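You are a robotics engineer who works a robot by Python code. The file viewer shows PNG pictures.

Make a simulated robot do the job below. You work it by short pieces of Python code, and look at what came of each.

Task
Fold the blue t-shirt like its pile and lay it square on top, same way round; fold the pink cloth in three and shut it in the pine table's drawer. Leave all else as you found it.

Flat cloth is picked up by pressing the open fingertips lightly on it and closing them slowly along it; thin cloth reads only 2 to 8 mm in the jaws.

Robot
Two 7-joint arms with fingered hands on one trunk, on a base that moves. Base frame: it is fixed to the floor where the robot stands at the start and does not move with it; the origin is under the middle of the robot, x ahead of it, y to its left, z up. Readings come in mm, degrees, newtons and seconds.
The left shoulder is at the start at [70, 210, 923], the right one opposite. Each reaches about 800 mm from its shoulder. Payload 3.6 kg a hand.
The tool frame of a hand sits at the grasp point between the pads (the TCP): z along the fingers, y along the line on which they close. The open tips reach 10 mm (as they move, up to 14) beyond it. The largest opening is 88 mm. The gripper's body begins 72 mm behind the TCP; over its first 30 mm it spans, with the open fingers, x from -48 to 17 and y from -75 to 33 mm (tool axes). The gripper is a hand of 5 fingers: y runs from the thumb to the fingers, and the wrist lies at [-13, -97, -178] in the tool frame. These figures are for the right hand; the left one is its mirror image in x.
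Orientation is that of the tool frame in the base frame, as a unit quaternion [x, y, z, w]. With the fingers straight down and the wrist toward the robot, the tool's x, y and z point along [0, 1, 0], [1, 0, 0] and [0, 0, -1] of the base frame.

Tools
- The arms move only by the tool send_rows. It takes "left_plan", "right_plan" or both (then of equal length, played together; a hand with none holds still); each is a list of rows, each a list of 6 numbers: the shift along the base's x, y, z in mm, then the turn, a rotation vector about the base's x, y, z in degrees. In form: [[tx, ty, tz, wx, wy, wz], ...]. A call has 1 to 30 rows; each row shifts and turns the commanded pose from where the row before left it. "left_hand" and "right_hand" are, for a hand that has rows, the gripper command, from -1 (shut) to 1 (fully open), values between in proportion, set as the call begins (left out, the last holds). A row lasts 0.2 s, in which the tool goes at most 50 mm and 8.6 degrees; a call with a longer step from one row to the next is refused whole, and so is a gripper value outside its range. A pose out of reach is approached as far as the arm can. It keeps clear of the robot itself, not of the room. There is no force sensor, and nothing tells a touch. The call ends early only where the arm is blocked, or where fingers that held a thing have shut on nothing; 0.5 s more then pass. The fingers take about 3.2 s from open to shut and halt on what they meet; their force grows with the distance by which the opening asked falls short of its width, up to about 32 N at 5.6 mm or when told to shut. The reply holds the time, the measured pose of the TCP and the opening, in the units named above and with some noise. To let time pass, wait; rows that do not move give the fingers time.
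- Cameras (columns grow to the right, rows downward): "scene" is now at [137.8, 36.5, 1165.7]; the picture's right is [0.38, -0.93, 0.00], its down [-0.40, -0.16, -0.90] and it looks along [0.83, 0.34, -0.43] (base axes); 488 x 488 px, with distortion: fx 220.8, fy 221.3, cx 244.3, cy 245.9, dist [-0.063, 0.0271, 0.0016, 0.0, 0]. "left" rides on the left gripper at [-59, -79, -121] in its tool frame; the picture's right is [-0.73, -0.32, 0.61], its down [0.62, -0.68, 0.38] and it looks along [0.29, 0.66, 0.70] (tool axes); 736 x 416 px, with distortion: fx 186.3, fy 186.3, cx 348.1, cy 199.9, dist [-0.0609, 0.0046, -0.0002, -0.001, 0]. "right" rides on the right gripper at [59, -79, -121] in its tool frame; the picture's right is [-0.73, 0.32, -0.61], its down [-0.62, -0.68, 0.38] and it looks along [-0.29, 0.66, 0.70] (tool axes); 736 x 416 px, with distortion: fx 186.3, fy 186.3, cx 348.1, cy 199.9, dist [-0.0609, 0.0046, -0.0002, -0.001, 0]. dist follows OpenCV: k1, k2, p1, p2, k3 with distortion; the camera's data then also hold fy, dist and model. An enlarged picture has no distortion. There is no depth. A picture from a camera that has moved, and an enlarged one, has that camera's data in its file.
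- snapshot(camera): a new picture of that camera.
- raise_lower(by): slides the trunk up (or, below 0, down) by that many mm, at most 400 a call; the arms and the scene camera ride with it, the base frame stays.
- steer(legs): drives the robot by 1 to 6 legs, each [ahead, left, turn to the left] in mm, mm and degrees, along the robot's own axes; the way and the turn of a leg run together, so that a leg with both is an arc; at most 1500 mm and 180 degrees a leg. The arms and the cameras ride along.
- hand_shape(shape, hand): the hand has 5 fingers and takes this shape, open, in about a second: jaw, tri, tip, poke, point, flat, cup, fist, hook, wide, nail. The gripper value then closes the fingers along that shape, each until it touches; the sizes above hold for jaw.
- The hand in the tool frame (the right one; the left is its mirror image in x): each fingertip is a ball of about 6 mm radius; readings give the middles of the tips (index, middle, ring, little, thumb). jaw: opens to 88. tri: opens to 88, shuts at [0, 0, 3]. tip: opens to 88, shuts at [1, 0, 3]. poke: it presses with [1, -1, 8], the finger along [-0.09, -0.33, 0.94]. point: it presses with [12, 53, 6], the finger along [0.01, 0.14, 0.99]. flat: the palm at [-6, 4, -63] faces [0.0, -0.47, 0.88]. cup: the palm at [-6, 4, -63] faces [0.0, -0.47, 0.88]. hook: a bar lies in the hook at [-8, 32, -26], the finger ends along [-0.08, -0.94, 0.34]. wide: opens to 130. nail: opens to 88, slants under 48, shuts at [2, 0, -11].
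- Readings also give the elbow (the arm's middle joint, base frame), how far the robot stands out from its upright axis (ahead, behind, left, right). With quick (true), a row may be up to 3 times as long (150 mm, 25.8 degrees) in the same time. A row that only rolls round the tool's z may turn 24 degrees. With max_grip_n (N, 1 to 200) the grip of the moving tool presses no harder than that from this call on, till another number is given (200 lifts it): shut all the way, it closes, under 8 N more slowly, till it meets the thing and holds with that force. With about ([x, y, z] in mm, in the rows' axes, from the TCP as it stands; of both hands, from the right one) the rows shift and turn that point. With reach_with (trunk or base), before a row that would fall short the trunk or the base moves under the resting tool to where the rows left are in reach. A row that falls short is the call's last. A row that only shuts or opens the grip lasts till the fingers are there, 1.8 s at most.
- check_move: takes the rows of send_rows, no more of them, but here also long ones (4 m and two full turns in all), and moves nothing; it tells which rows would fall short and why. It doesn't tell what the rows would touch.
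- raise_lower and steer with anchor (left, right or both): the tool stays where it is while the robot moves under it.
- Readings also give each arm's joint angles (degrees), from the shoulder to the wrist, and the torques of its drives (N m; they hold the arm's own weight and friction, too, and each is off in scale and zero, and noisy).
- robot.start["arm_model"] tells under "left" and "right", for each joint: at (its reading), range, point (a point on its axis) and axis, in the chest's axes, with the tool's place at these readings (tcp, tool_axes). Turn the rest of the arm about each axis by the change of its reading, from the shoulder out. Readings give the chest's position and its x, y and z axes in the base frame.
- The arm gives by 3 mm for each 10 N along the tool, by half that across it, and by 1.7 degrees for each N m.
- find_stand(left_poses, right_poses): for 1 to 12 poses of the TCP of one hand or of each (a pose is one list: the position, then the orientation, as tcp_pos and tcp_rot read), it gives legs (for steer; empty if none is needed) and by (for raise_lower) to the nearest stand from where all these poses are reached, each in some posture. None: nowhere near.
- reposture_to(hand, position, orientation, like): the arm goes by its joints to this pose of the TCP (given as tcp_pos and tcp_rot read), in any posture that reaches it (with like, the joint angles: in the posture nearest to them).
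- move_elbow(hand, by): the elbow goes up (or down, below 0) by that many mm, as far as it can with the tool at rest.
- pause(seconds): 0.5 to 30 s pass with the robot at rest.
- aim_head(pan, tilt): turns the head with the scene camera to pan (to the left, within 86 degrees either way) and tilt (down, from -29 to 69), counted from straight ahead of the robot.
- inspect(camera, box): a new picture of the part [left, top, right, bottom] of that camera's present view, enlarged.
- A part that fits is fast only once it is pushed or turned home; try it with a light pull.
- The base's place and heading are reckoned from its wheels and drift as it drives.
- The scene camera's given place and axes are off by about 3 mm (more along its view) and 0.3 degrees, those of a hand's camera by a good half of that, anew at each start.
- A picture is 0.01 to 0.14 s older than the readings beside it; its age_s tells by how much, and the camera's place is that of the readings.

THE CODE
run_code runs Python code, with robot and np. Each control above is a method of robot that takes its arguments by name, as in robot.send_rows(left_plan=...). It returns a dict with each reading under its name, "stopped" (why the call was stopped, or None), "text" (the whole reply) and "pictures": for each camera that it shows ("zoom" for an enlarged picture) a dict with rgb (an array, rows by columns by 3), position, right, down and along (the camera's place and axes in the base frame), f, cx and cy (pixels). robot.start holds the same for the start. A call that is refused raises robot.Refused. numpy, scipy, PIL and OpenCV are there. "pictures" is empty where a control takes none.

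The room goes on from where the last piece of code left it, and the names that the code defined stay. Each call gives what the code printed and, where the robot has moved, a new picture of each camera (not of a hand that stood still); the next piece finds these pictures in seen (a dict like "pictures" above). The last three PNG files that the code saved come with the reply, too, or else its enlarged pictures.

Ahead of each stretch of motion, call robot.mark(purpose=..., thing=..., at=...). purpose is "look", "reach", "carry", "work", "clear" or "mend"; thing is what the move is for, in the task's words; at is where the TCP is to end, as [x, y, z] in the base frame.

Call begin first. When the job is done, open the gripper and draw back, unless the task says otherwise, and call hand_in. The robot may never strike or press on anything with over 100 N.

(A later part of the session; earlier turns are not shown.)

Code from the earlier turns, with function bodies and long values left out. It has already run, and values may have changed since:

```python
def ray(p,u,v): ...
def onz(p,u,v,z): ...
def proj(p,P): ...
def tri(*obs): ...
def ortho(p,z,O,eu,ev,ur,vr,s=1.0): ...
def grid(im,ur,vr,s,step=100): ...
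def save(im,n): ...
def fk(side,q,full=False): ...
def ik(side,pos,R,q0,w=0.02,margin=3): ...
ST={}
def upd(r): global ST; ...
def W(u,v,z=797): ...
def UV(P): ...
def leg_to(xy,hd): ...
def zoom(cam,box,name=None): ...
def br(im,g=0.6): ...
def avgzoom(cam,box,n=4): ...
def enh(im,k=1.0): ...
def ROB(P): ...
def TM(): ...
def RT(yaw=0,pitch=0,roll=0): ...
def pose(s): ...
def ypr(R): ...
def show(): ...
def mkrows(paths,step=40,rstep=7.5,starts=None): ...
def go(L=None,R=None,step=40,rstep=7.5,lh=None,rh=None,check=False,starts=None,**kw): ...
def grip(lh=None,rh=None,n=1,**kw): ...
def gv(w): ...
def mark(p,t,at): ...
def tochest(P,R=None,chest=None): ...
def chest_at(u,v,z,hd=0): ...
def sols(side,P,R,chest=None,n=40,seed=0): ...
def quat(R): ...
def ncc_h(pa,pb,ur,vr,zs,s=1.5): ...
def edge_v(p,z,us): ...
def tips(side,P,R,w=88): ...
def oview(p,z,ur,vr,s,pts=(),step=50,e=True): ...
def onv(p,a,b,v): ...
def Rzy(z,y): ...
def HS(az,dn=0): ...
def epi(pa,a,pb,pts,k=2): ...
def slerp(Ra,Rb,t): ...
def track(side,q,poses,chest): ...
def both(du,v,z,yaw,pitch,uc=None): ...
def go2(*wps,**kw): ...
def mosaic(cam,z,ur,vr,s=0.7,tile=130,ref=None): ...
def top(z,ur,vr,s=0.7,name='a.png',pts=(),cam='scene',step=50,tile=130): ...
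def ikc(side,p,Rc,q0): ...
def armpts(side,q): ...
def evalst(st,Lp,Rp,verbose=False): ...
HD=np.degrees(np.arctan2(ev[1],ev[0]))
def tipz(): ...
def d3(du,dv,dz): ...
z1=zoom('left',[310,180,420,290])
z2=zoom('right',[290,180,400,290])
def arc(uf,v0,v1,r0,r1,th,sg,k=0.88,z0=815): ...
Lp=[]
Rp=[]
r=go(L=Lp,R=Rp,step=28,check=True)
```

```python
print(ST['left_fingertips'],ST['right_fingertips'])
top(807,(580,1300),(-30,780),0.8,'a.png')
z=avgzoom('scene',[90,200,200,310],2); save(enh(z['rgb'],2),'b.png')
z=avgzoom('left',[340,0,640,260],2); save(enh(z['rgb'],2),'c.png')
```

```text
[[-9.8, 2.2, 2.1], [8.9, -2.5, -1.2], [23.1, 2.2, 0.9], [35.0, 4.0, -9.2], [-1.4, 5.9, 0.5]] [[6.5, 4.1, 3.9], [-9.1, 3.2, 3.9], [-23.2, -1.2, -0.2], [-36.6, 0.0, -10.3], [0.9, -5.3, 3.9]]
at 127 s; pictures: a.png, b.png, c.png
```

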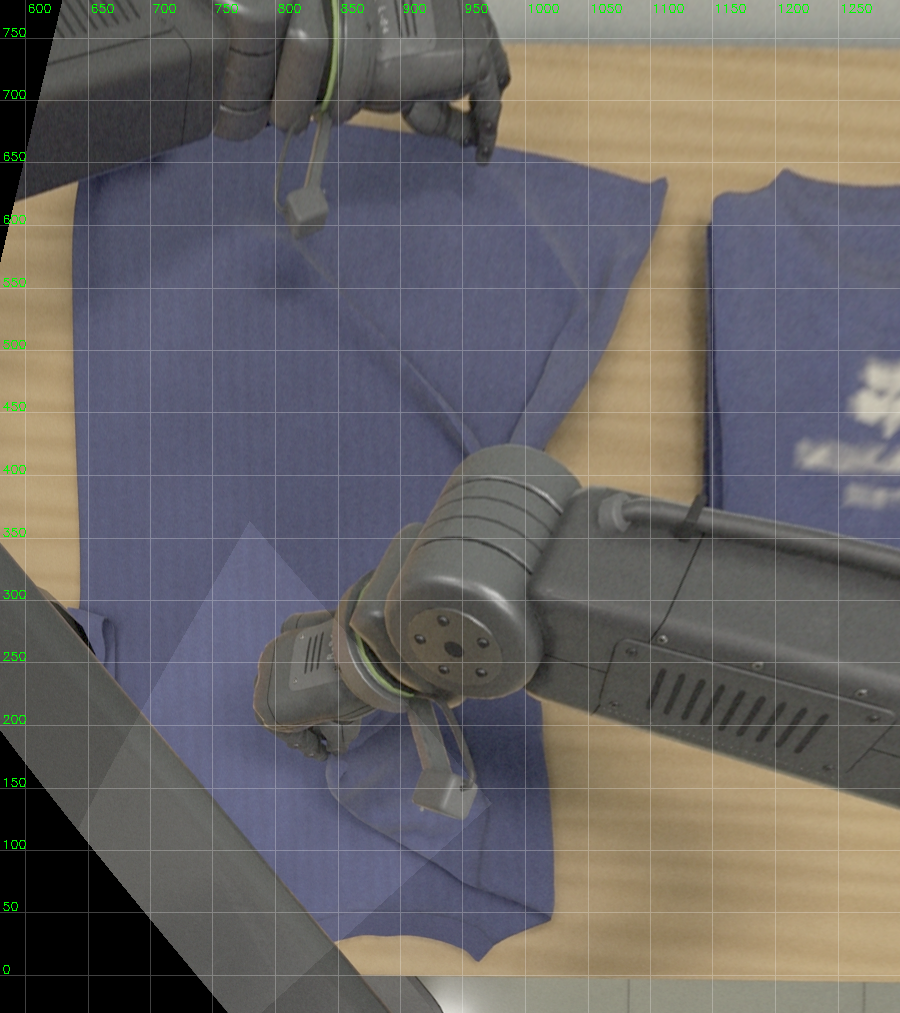

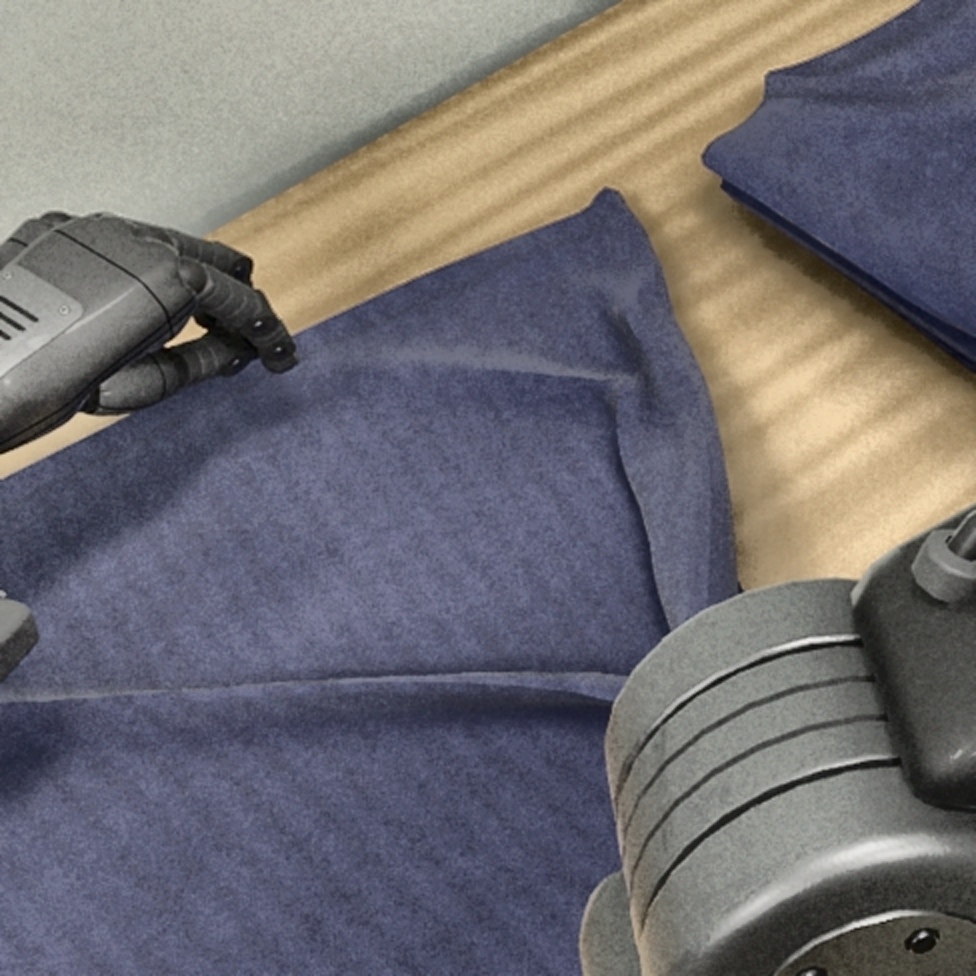

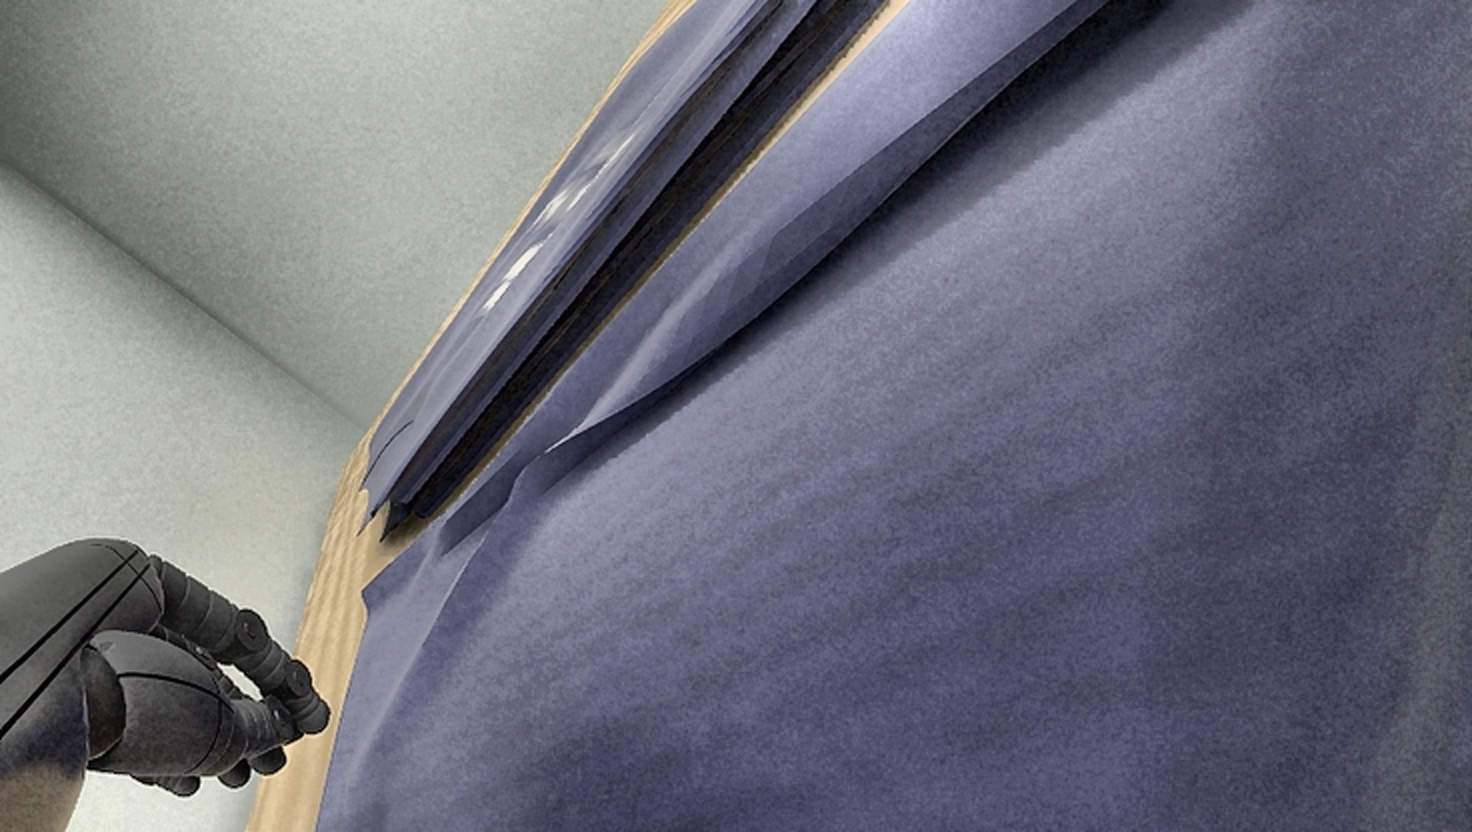

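```python
mark('mend','blue t-shirt',W(1095,615,809))
L=[(W(1000,615,900),RT(-70,20,8)),(W(1085,605,920),RT(-55,0,0))]
R=[(W(960,155,1010),RT(80,-4)),(W(1100,160,1035),RT(78,0))]
print(evalst((756,-94,1115,-50),[(W(1095,615,809),RT(-55)),(W(1075,690,840),RT(-70,25,25)),(W(935,690,822),RT(-80,35,20))],[(W(1100,160,970),RT(78)),(W(1150,160,940),RT(78)),(W(815,150,822),RT(82,-10))],True))
R=[(W(950,155,975),RT(80,-4)),(W(1080,160,975),RT(78,0))]
L=[(W(1000,612,880),RT(-70,20,8)),(W(1075,595,880),RT(-55,3,0))]
r=go(L=L,R=R,check=True)
```

```text
left [ 70.  32. -69.  39.  72. -46.   1.] 0.0
right [ 104.   30. -103.   96.  137.  -69.  -73.] 0.1
left [ 60.  41. -61.  50.  45. -17.  -0.] 0.0
right [ 103.   30. -109.   87.  140.  -71.  -84.] 0.1
left [ 27.  47. -11.  58. 111. -32. -86.] 0.0
right [  81.   -5. -103.  111.   84.  -56.  -16.] 0.0
(np.float64(0.1), np.float64(0.88), 238, 51)
8 rows: every row is in reach
left fingertips at the last pose, as now bent (base frame): [[1559.0, -113.0, 877.0], [1566.0, -95.0, 880.0], [1577.0, -85.0, 878.0], [1585.0, -76.0, 890.0], [1567.0, -108.0, 880.0]]
right fingertips at the last pose, as now bent (base frame): [[1150.0, -258.0, 971.0], [1165.0, -257.0, 972.0], [1180.0, -259.0, 976.0], [1193.0, -256.0, 986.0], [1158.0, -266.0, 971.0]]
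at 127 s; pictures: scene
```

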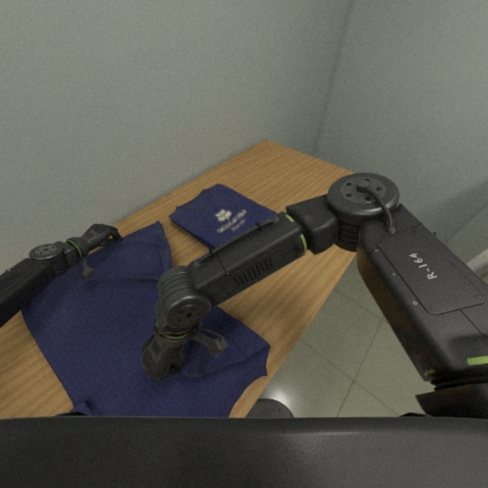

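```python
R=[(W(950,155,975),RT(80,-4)),(W(1050,160,995),RT(78,0)),(W(1135,160,975),RT(76,0))]
L=[(W(990,615,880),RT(-75,22,10)),(W(1040,605,905),RT(-62,10,4)),(W(1085,600,925),RT(-55,0,0))]
go(L=L,R=R,step=28,lh=gv(50))
upd(robot.raise_lower(by=-60)); show()
top(807,(580,1300),(-30,780),0.8,'a.png')
top(807,(900,1250),(400,760),0.45,'b.png',tips('left',W(1095,615,809),RT(-55),50),cam='left',tile=200)
```

```text
left uvz [1085.3  599.8  865.6] ypr [-55.    0.1   0.1] w 49.0 q [63.7, 37.7, -50.7, 59.6, 55.2, -60.8, 8.9] elb [ 749.6  396.1 1021. ]
right uvz [1136.   159.8  916.4] ypr [75.7  0.2 -0.2] w 0.0 q [90.2, 33.7, -94.3, 92.8, 125.3, -72.4, -73.7] elb [1248.  -146.9 1117. ]
robot uv [ 756.   -93.7 1118.1] hd -50.0 t 132.9
at 133 s; pictures: scene, right, left, a.png, b.png
```

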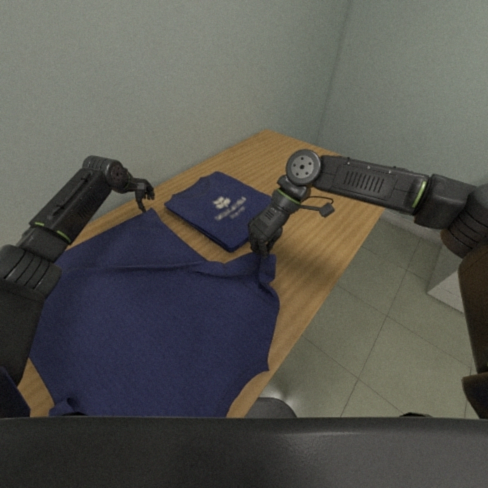

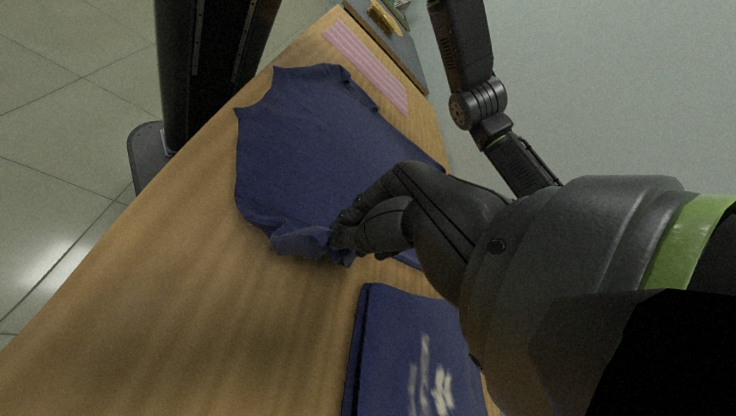

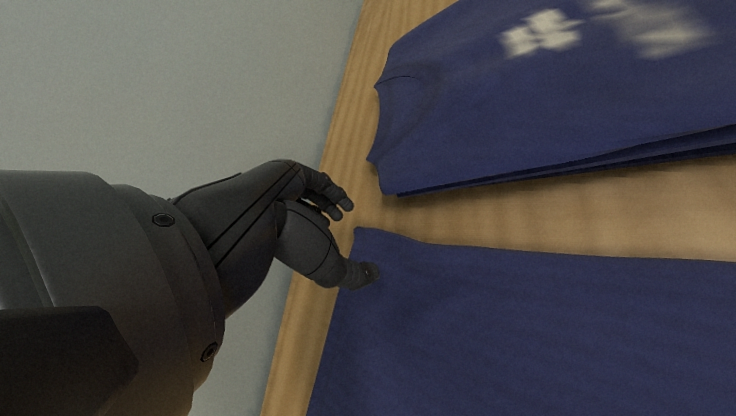

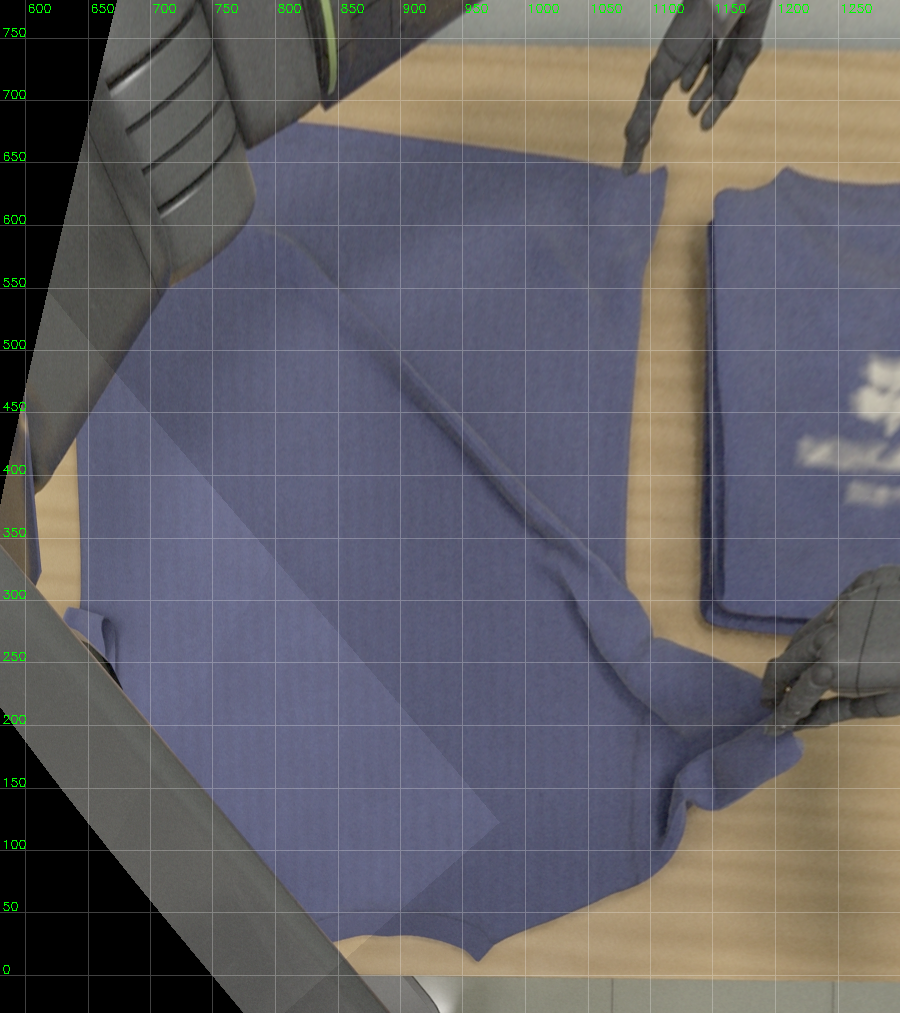

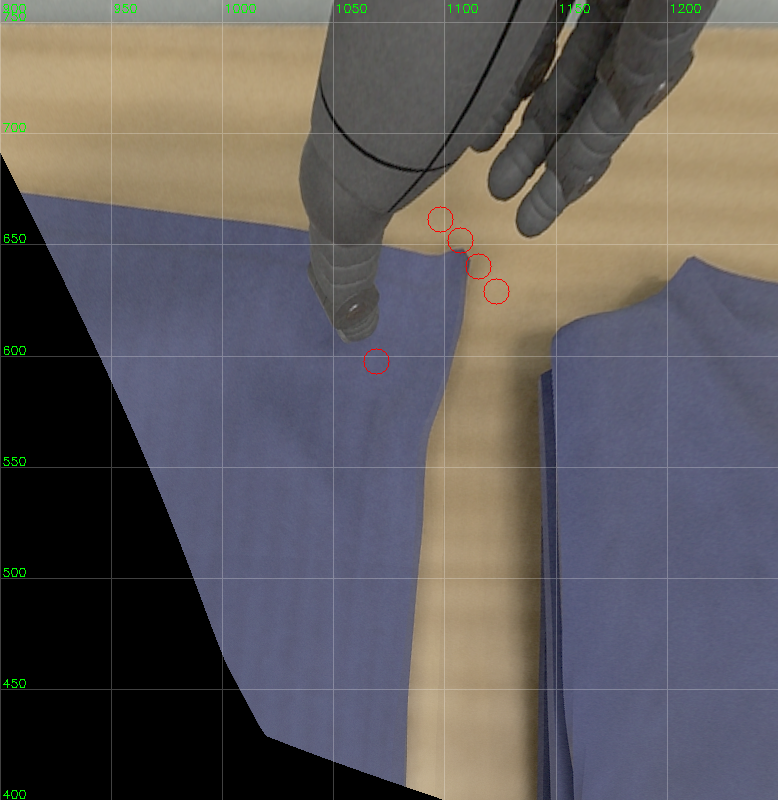

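```python
mark('mend','blue t-shirt',W(1098,618,809))
RL=RT(-65)
go(L=[(W(1098,618,830),RL),(W(1098,618,808.5),RL)],step=[14,6]); show(); tipz()
y=np.array([np.sin(np.radians(65)),np.cos(np.radians(65))])
upd(robot.send_rows(left_plan=[d3(-22*y[0]/9,-22*y[1]/9,0)]*9+[[0]*6]*2,left_hand=-1,max_grip_n=15)); show(); tipz(); print(ST['left_fingertips'])
z1=zoom('left',[310,180,420,290]); save(enh(z1['rgb'],1.4),'a.png')
```

```text
left uvz [1098.8  618.7  810.5] ypr [-64.9  -0.1  -0.2] w 48.6 q [66.2, 26.9, -47.5, 31.9, 66.0, -52.1, -21.6] elb [ 803.9  375.8 1022. ]
right uvz [1135.4  159.   915.2] ypr [75.7  0.2 -0.2] w 0.0 q [90.1, 33.6, -94.4, 92.9, 125.2, -72.2, -73.7] elb [1248.  -146.9 1117. ]
robot uv [ 756.   -93.7 1118.3] hd -50.0 t 135.0
left [[1129.6, 627.1, 807.8], [1123.4, 640.2, 807.5], [1117.0, 652.9, 810.4], [1113.6, 664.7, 819.7], [1069.8, 605.8, 808.4]]
right [[1129.8, 153.8, 911.3], [1133.9, 168.7, 911.2], [1142.3, 181.2, 915.5], [1144.5, 194.5, 925.7], [1140.3, 156.9, 911.3]]
left uvz [1079.1  609.4  811.6] ypr [-64.9  -0.1   0. ] w 0.0 q [61.0, 33.7, -47.6, 46.3, 64.2, -54.1, -14.0] elb [ 765.  386. 1006.]
right uvz [1135.   159.2  915.3] ypr [75.7  0.2 -0.2] w 0.0 q [90.1, 33.6, -94.4, 92.8, 125.2, -72.2, -73.8] elb [1248.  -146.9 1116. ]
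robot uv [ 756.   -93.7 1118.2] hd -50.0 t 137.9
left [[1082.3, 605.2, 808.9], [1077.1, 616.7, 806.6], [1067.4, 630.0, 810.4], [1063.3, 642.1, 821.3], [1068.9, 605.6, 808.6]]
right [[1129.4, 153.9, 911.4], [1133.6, 168.9, 911.3], [1141.9, 181.4, 915.6], [1144.1, 194.6, 925.8], [1139.9, 157.0, 911.4]]
[[-5.2, 1.1, 2.7], [7.4, 1.3, 5.0], [23.6, -1.8, 1.2], [36.3, -0.4, -9.7], [0.9, -10.8, 3.0]]
at 138 s; pictures: scene, left, a.png
```

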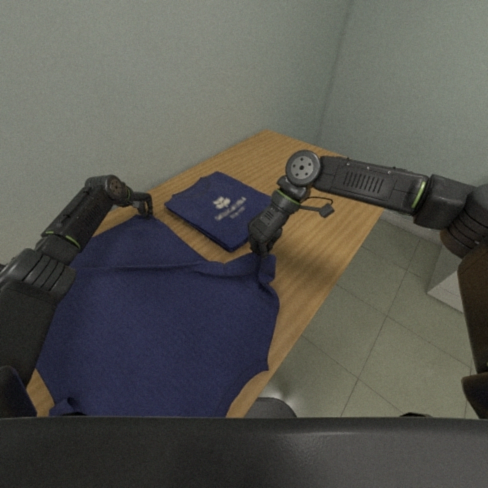

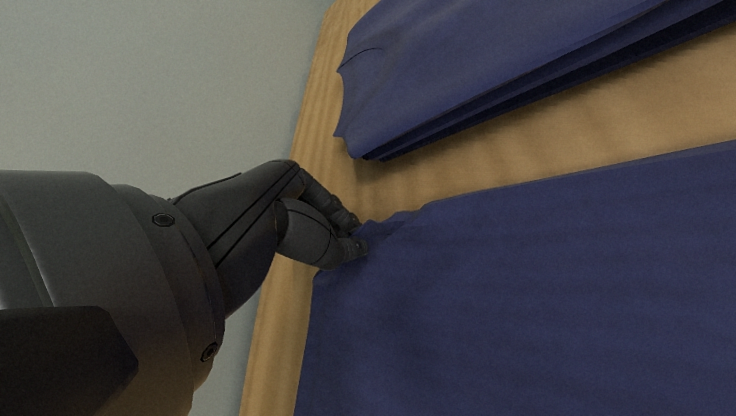

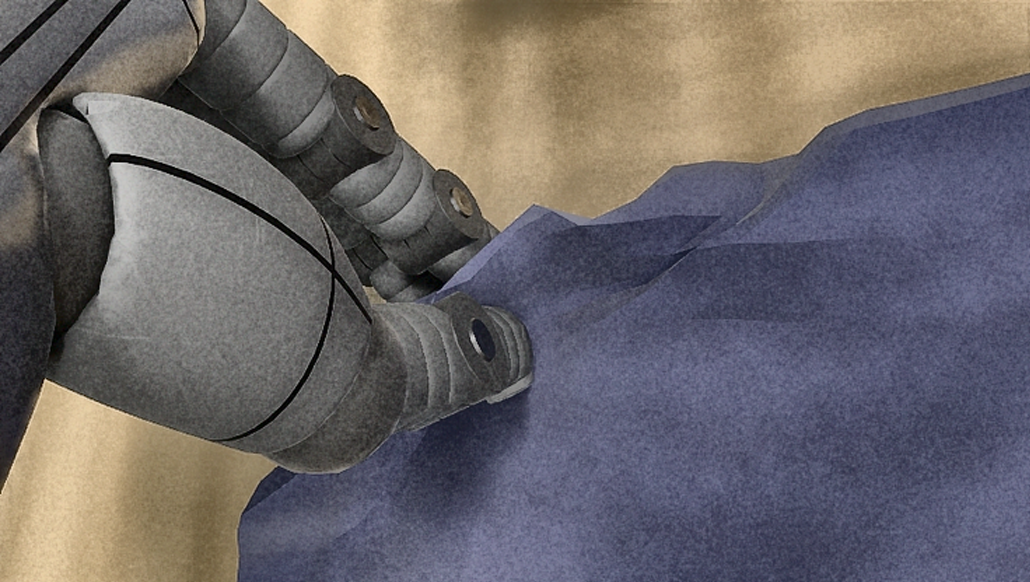

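```python
mark('mend','blue t-shirt',W(1082,674,826))
L=[(W(1082,640,828),RT(-65,8,5)),(W(1082,674,826),RT(-67,15,10))]; R=[(W(1175,162,895),RT(75)),(W(1212,168,860),RT(74))]
r=go(L=L,R=R,check=True)
if 'short' not in r['text']:
    go(L=L,R=R,step=12); show()
    top(807,(580,1300),(-30,780),0.8,'a.png')
```

```text
4 rows: every row is in reach
left fingertips at the last pose, as now bent (base frame): [[1637.0, -86.0, 818.0], [1646.0, -78.0, 819.0], [1654.0, -64.0, 824.0], [1660.0, -55.0, 837.0], [1632.0, -74.0, 816.0]]
right fingertips at the last pose, as now bent (base frame): [[1205.0, -378.0, 856.0], [1219.0, -377.0, 856.0], [1234.0, -381.0, 860.0], [1247.0, -379.0, 870.0], [1211.0, -387.0, 856.0]]
left uvz [1081.9  674.1  821.1] ypr [-66.8  15.   10.1] w 0.0 q [59.8, 33.6, -44.9, 39.5, 67.7, -34.7, -29.5] elb [ 762.5  384.9 1004. ]
right uvz [1212.8  168.7  859.5] ypr [74.4  0.   0. ] w 0.0 q [88.0, 29.5, -102.4, 72.5, 130.4, -74.2, -91.5] elb [1242.7 -126.7 1105. ]
robot uv [ 756.   -93.7 1120.7] hd -50.0 t 141.1
at 141 s; pictures: scene, right, left, a.png
```

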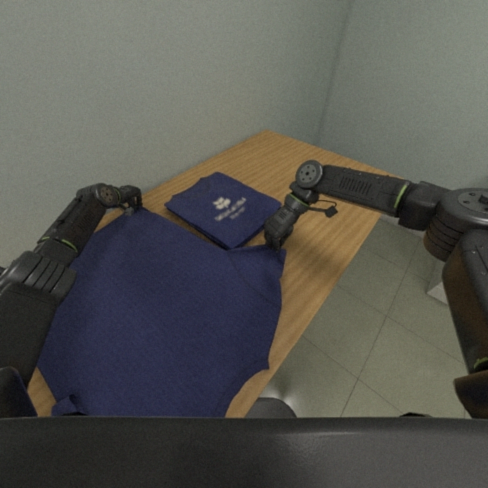

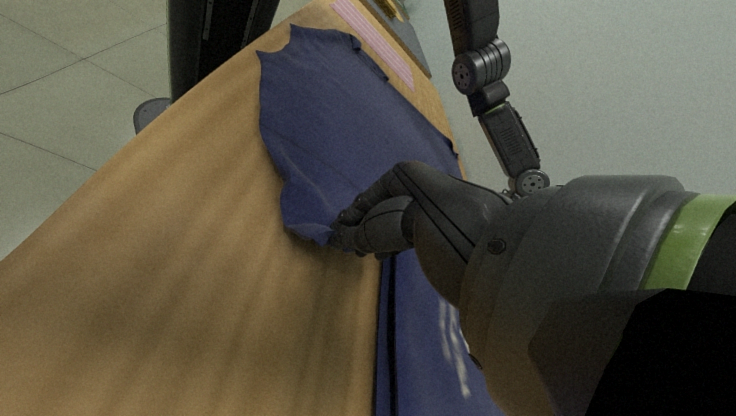

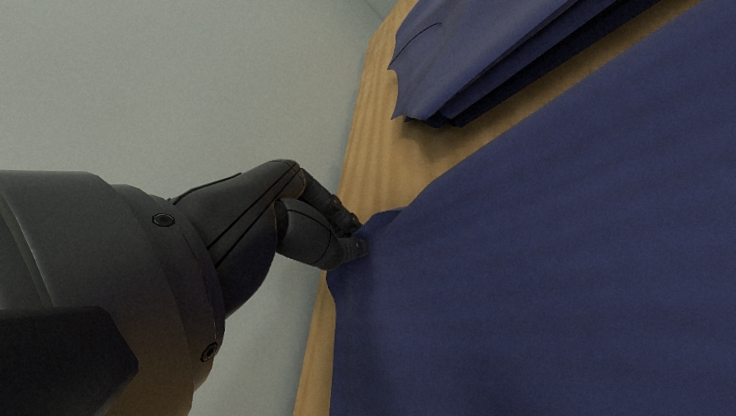

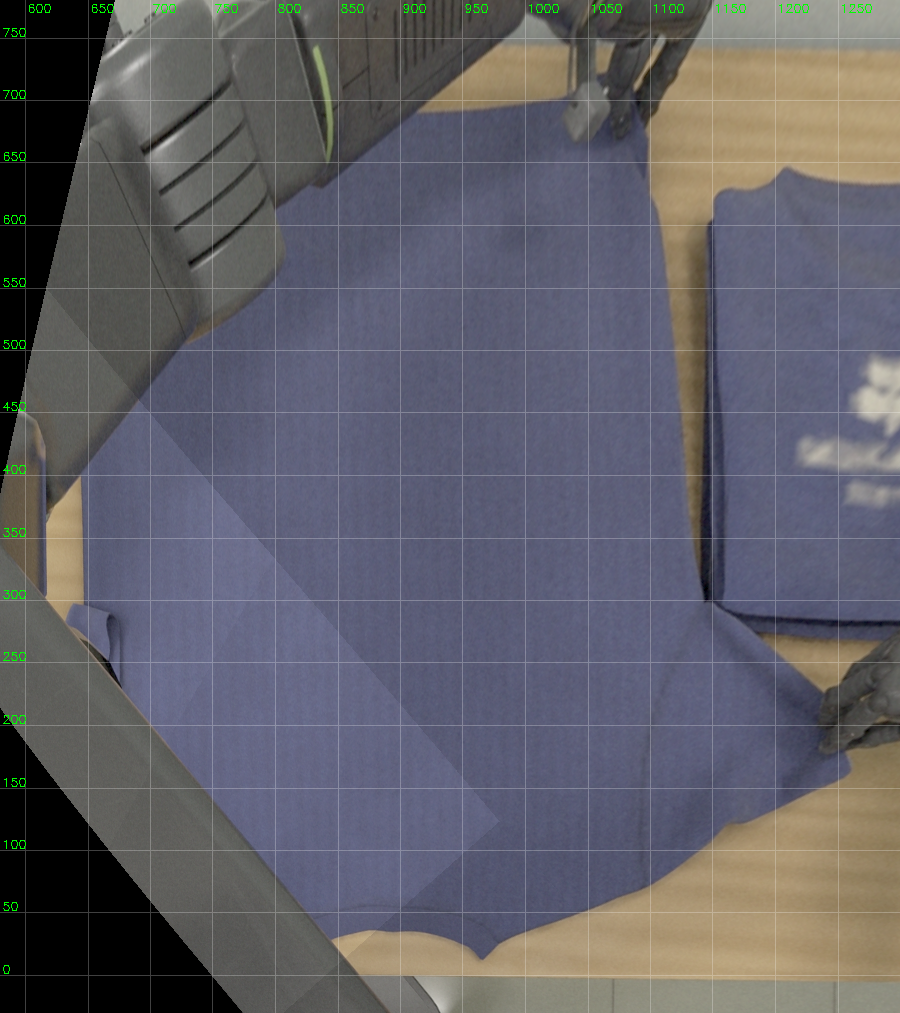

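```python
Lp=[];Rp=[]
for th_ in (35,60,85,110,135,158):
    t=th_/180
    Lp.append((arc(1006,672,664,72,64,th_,1,0.92,814),RT(-67-12*t,15+25*t,10)))
    Rp.append((arc(1020,169,156,198,194,th_,1,0.85,812),RT(75+7*t,-10*t)))
r=go(L=Lp,R=Rp,step=28,check=True)
if 'short' not in r['text']:
    mark('work','blue t-shirt',W(827,156,822)); go(L=Lp,R=Rp,step=28); show(); print(ST['left_fingertips'],ST['right_fingertips'])
    top(810,(580,1300),(-30,780),0.8,'a.png')
```

```text
18 rows: every row is in reach
left fingertips at the last pose, as now bent (base frame): [[1580.0, 37.0, 834.0], [1592.0, 44.0, 835.0], [1600.0, 57.0, 839.0], [1606.0, 68.0, 850.0], [1579.0, 48.0, 828.0]]
right fingertips at the last pose, as now bent (base frame): [[1063.0, -35.0, 870.0], [1078.0, -32.0, 870.0], [1093.0, -33.0, 874.0], [1105.0, -28.0, 884.0], [1071.0, -42.0, 871.0]]
left uvz [945.4 664.6 836.7] ypr [-78.   37.   10.2] w 0.0 q [24.2, 49.9, -11.1, 64.0, 114.0, -35.2, -77.5] elb [610.9 359.3 946. ]
right uvz [839.9 157.3 874. ] ypr [80.7 -9.  -0.2] w 0.0 q [104.7, -4.8, -109.7, 115.2, 105.5, -38.2, -21.1] elb [1138.9   21.  1186. ]
robot uv [ 756.   -93.7 1118.5] hd -50.0 t 145.5
[[-5.0, 0.2, 2.7], [8.1, 2.0, 4.4], [23.6, -1.8, 1.2], [36.3, -0.4, -9.7], [0.9, -10.8, 3.0]] [[6.3, 4.9, 4.3], [-9.0, 3.8, 4.1], [-23.2, -1.2, -0.2], [-36.6, 0.0, -10.3], [0.9, -5.3, 3.9]]
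at 146 s; pictures: scene, right, left, a.png
```

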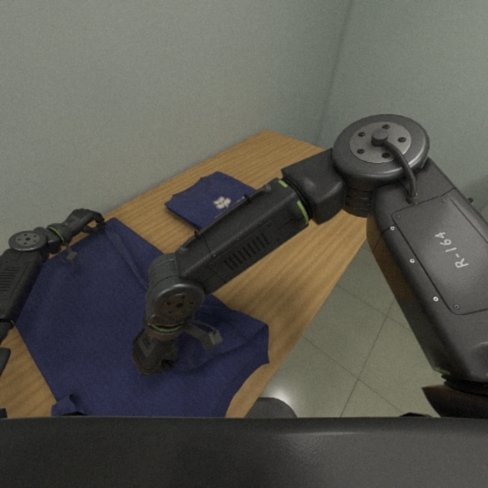

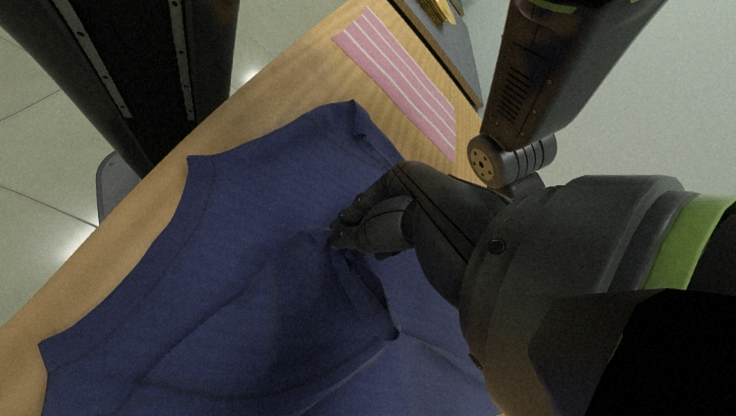

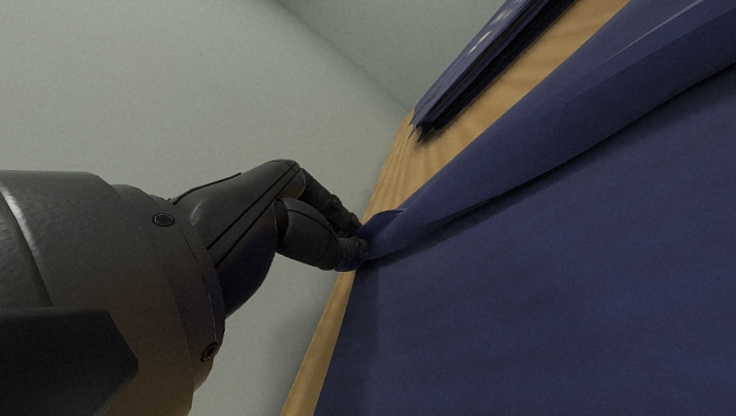

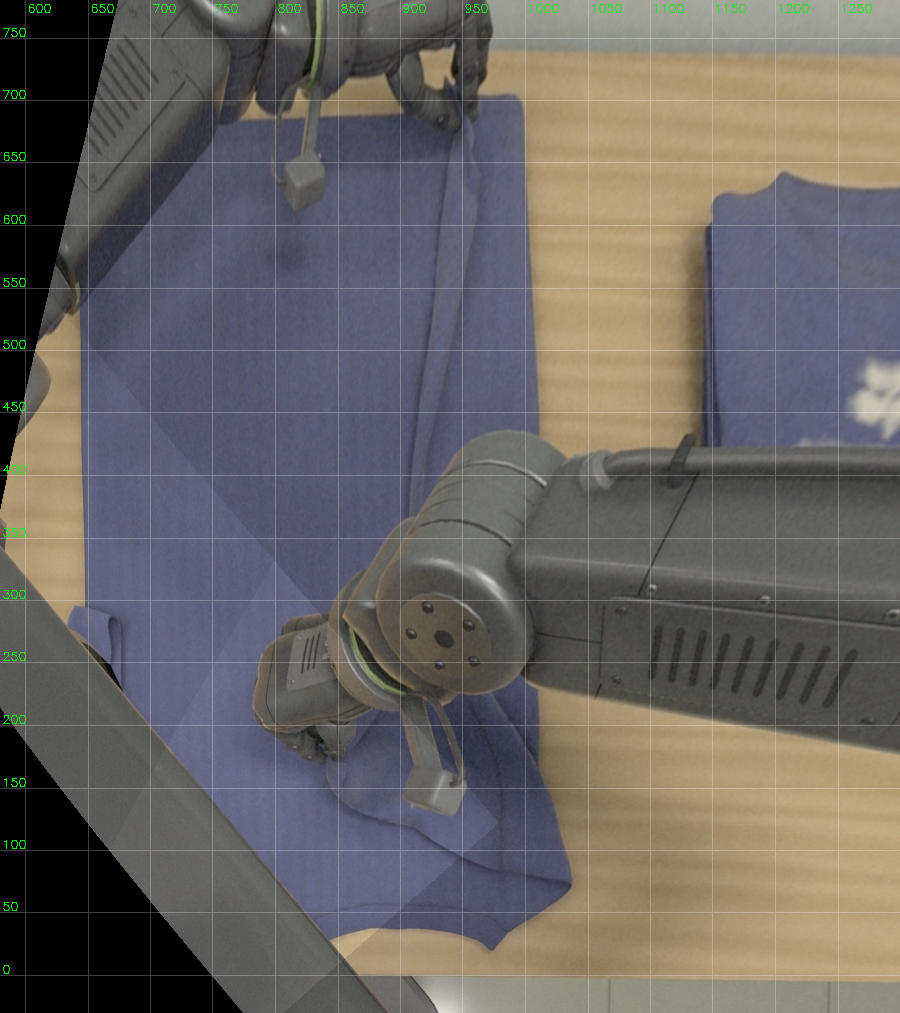

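```python
go(L=[(W(944,655,820),RT(-79,40,10))],R=[(W(822,140,828),RT(82,-10))],step=10); show()
top(810,(580,1300),(-30,780),0.8,'a.png')
top(812,(750,1100),(-30,330),0.45,'c.png',cam='right',tile=300)
```

```text
left uvz [943.7 655.2 820.8] ypr [-78.9  40.2   9.7] w 0.0 q [21.0, 46.3, -6.0, 62.6, 118.2, -37.4, -85.6] elb [615.3 348.1 929. ]
right uvz [821.9 140.8 828. ] ypr [82.1 -9.6  0. ] w 0.0 q [92.4, -6.1, -110.2, 115.4, 89.5, -43.6, -13.5] elb [1140.2   30.1 1121. ]
robot uv [ 756.   -93.7 1118.3] hd -50.0 t 147.6
at 148 s; pictures: scene, right, left, a.png, c.png
```

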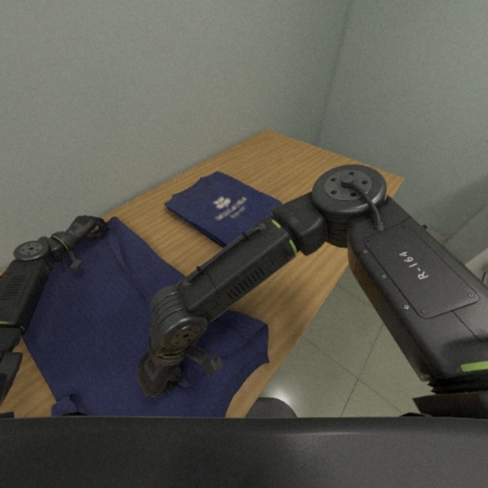

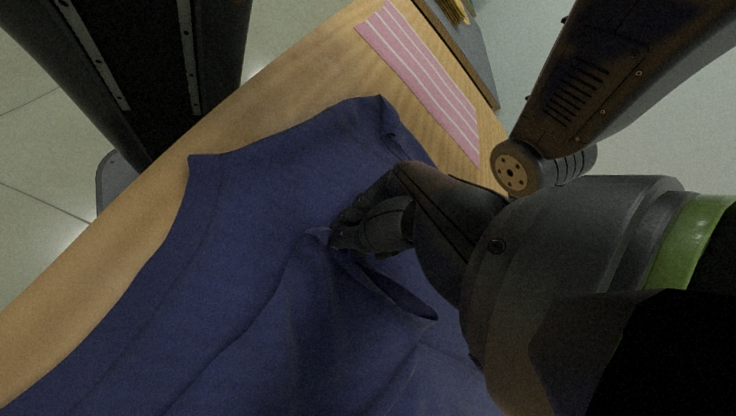

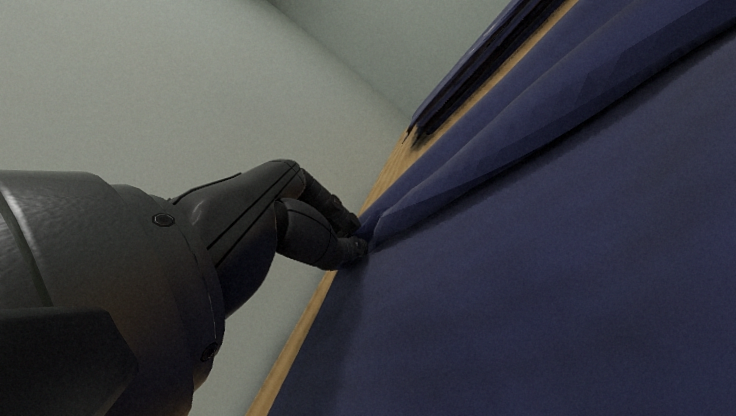

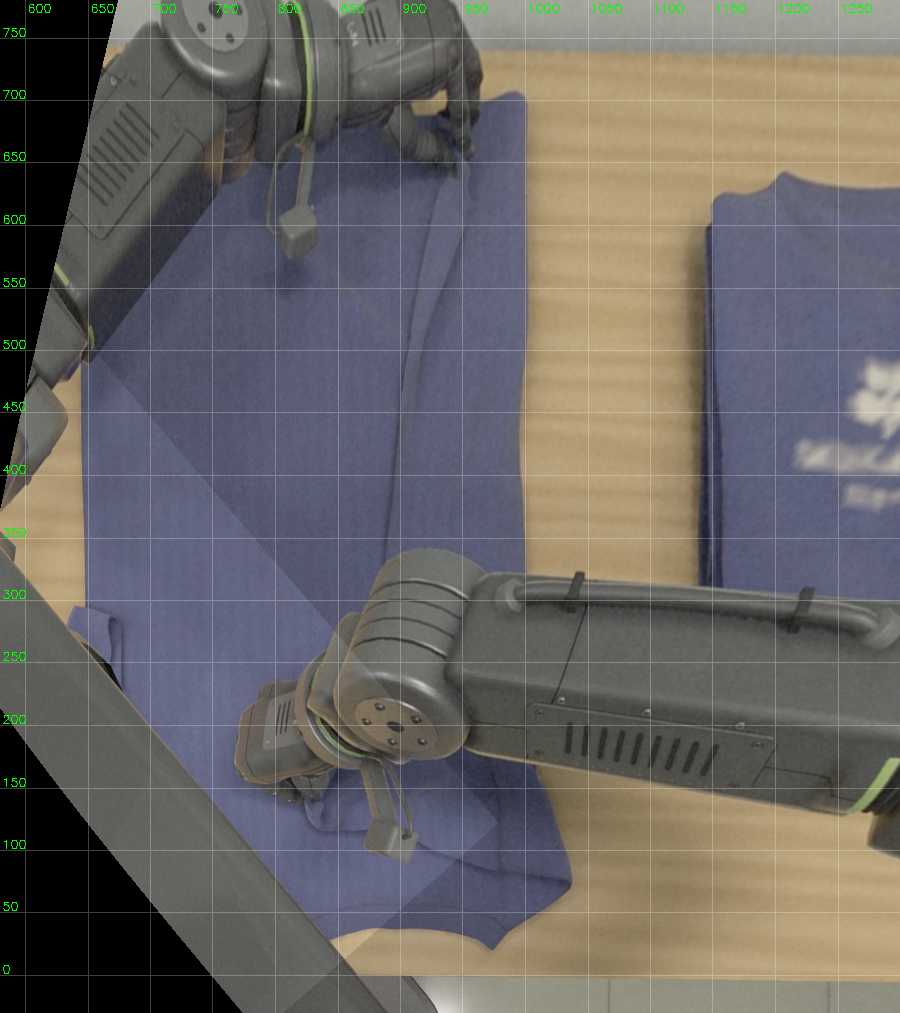

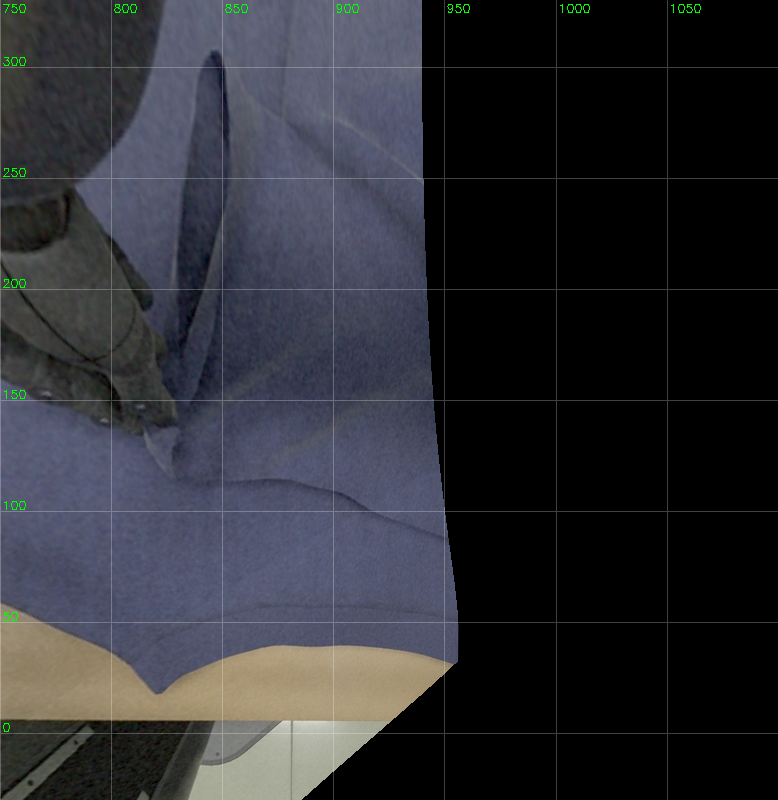

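```python
L=[(W(938,657,829),RT(-79,38,10)),(W(895,660,835),RT(-79,35,10)),(W(860,640,920),RT(-65,20,5))]
R=[(W(818,140,829),RT(82,-10)),(W(795,142,836),RT(82,-10)),(W(850,170,930),RT(80,-5))]
r=go(L=L,R=R,check=True)
if 'short' not in r['text']:
    mark('clear','blue t-shirt',R[-1][0])
    go(L=L,R=R,step=[2,12,25],lh=gv(32),rh=gv(32)); show()
    top(810,(580,1300),(-30,780),0.8,'a.png')
```

```text
6 rows: every row is in reach
left fingertips at the last pose, as now bent (base frame): [[1528.0, 109.0, 916.0], [1538.0, 117.0, 916.0], [1545.0, 131.0, 920.0], [1551.0, 142.0, 932.0], [1523.0, 120.0, 913.0]]
right fingertips at the last pose, as now bent (base frame): [[1078.0, -39.0, 925.0], [1093.0, -37.0, 925.0], [1108.0, -39.0, 930.0], [1120.0, -34.0, 940.0], [1086.0, -47.0, 926.0]]
left uvz [860.1 639.8 919.6] ypr [-65.   19.6   5.1] w 32.6 q [18.2, 83.8, -23.3, 90.2, 96.6, -29.0, -20.9] elb [ 511.7  370.8 1085. ]
right uvz [850.  169.9 930. ] ypr [80.1 -5.2  0.2] w 30.9 q [83.6, 2.4, -85.7, 113.9, 96.6, -66.2, -20.8] elb [1170.4   -0.4 1087. ]
robot uv [ 756.   -93.7 1119.2] hd -50.0 t 152.3
at 152 s; pictures: scene, right, left, a.png
```

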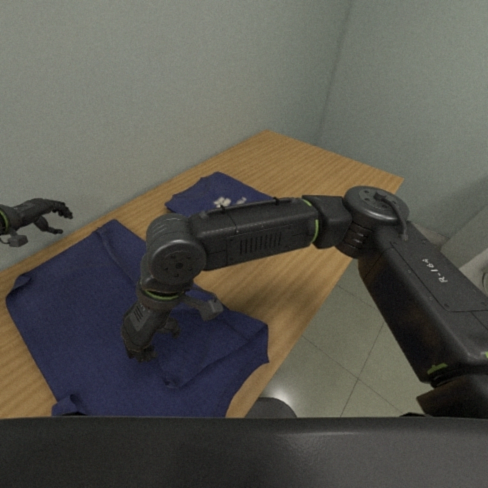

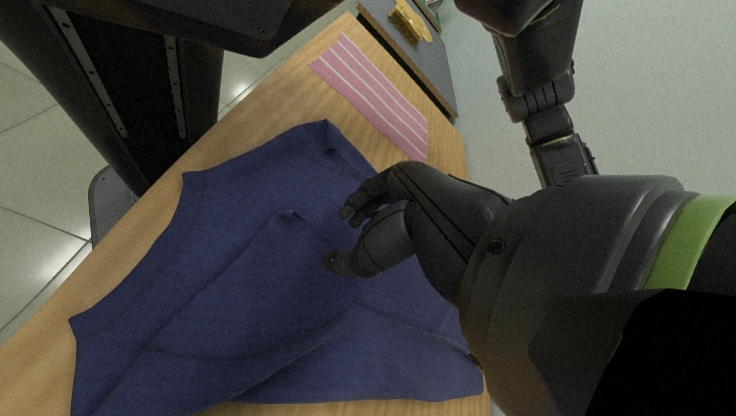

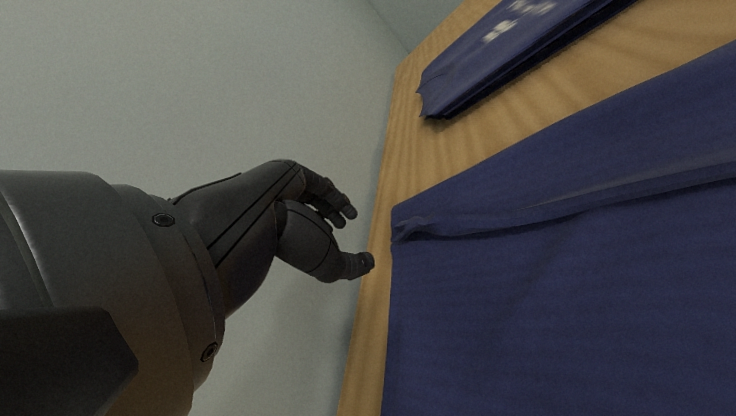

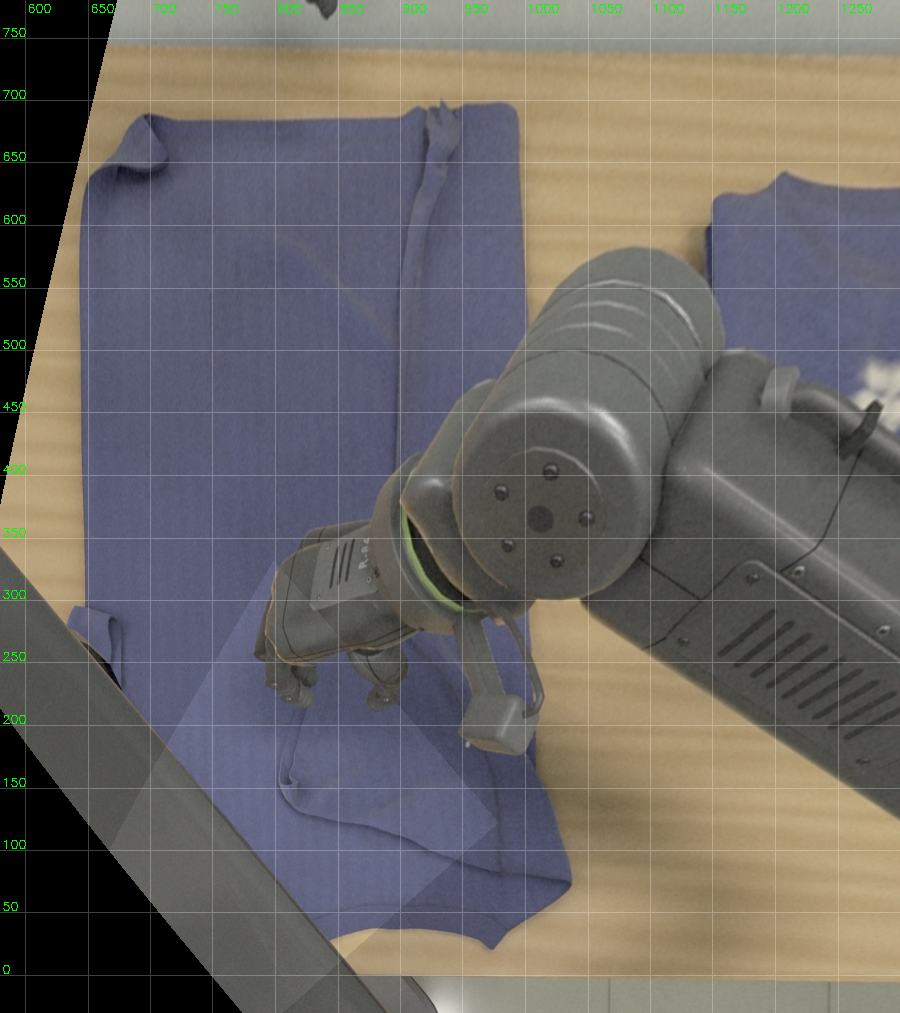

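```python
st=(1000,-92,1119,50)
Lg=[(W(612,150,811),RT(-78)),(W(750,150,920),RT(-80)),(W(865,155,826),RT(-82,-10))]
Rg=[(W(680,662,811),RT(55)),(W(735,660,875),RT(68,25,-10)),(W(795,660,821),RT(79,40,-10))]
print(evalst(st,Lg,Rg,True))
# pre-grasp poses, expressed for the present stance so that the turn carries them into place
def carry_pose(P,R,st):
    ch=chest_at(*st); p,Rc=tochest(P,R,ch); c=np.array(ST['chest position']); A=np.array(ST['chest axes'])
    return c+A.T@p, A.T@Rc
L=[carry_pose(W(612,150,925),RT(-70),st)]; R=[carry_pose(W(700,630,925),RT(55,8),st)]
print(UV(L[0][0]),UV(R[0][0]))
Lm=[(W(900,480,950),RT(-110,5)),L[0]]; Rm=[(W(1200,100,960),RT(20,5)),R[0]]
r=go(L=Lm,R=Rm,check=True)
```

```text
left [  83.   31. -104.   85.  125.  -65.  -87.] 0.0
right [ 73.  22. -57.  12.  75. -45. -24.] 7.0
left [ 94.  27. -99. 110. 122. -59. -58.] 0.0
right [ 47.  52. -40.  69.  68. -30. -17.] 0.0
left [  85.    7. -105.  113.   92.  -54.  -30.] 0.0
right [ 26.  44.  -8.  58. 115. -38. -86.] 0.1
(np.float64(7.0), np.float64(0.86), 299, 111)
[1063.9  249.4  924. ] [1521.3   79.2  924.4]
18 rows: every row is in reach
left fingertips at the last pose, as now bent (base frame): [[1213.0, -221.0, 921.0], [1220.0, -233.0, 921.0], [1227.0, -245.0, 924.0], [1232.0, -257.0, 934.0], [1254.0, -202.0, 922.0]]
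right fingertips at the last pose, as now bent (base frame): [[1257.0, -706.0, 923.0], [1251.0, -718.0, 923.0], [1245.0, -731.0, 927.0], [1240.0, -743.0, 938.0], [1214.0, -692.0, 918.0]]
at 152 s; pictures: scene
```

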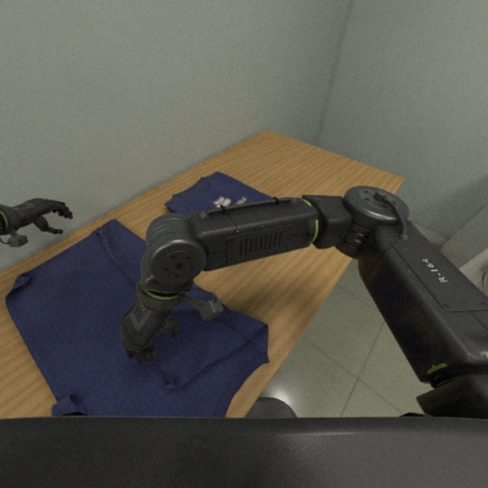

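```python
st=(962,-92,1119,50)
print(evalst(st,Lg,Rg))
L=[carry_pose(W(612,150,925),RT(-70),st)]; R=[carry_pose(W(700,630,925),RT(55,8),st)]
Lm=[(W(900,480,950),RT(-110,5)),L[0]]; Rm=[(W(1200,100,960),RT(20,5)),R[0]]
r=go(L=Lm,R=Rm,check=True)
if 'short' not in r['text']:
    mark('reach','blue t-shirt',W(612,150,811))
    go(L=Lm,R=Rm,step=45,lh=gv(50),rh=gv(70))
    upd(robot.steer(legs=[leg_to(W(st[0],st[1]),HD+50)])); show()
    top(808,(500,1200),(-30,780),0.8,'a.png')
```

```text
(np.float64(0.0), np.float64(0.77), 308, 82)
18 rows: every row is in reach
left fingertips at the last pose, as now bent (base frame): [[1175.0, -228.0, 921.0], [1182.0, -240.0, 921.0], [1189.0, -252.0, 924.0], [1194.0, -264.0, 934.0], [1217.0, -210.0, 922.0]]
right fingertips at the last pose, as now bent (base frame): [[1220.0, -713.0, 924.0], [1215.0, -726.0, 924.0], [1208.0, -738.0, 928.0], [1203.0, -750.0, 939.0], [1178.0, -699.0, 919.0]]
left uvz [605.2 143.1 924.3] ypr [-68.6   0.2   0.2] w 49.0 q [85.9, 37.1, -87.2, 102.2, 118.3, -70.3, -60.1] elb [ 471.5 -173.6 1100. ]
right uvz [681.2 623.4 925.3] ypr [56.3  7.6 -0.4] w 72.1 q [78.7, 57.3, -76.8, 73.7, 72.6, -48.1, 14.4] elb [1045.8  423.1 1086. ]
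robot uv [ 964.1  -92.1 1116.6] hd 51.3 t 161.8
at 162 s; pictures: scene, right, left, a.png
```

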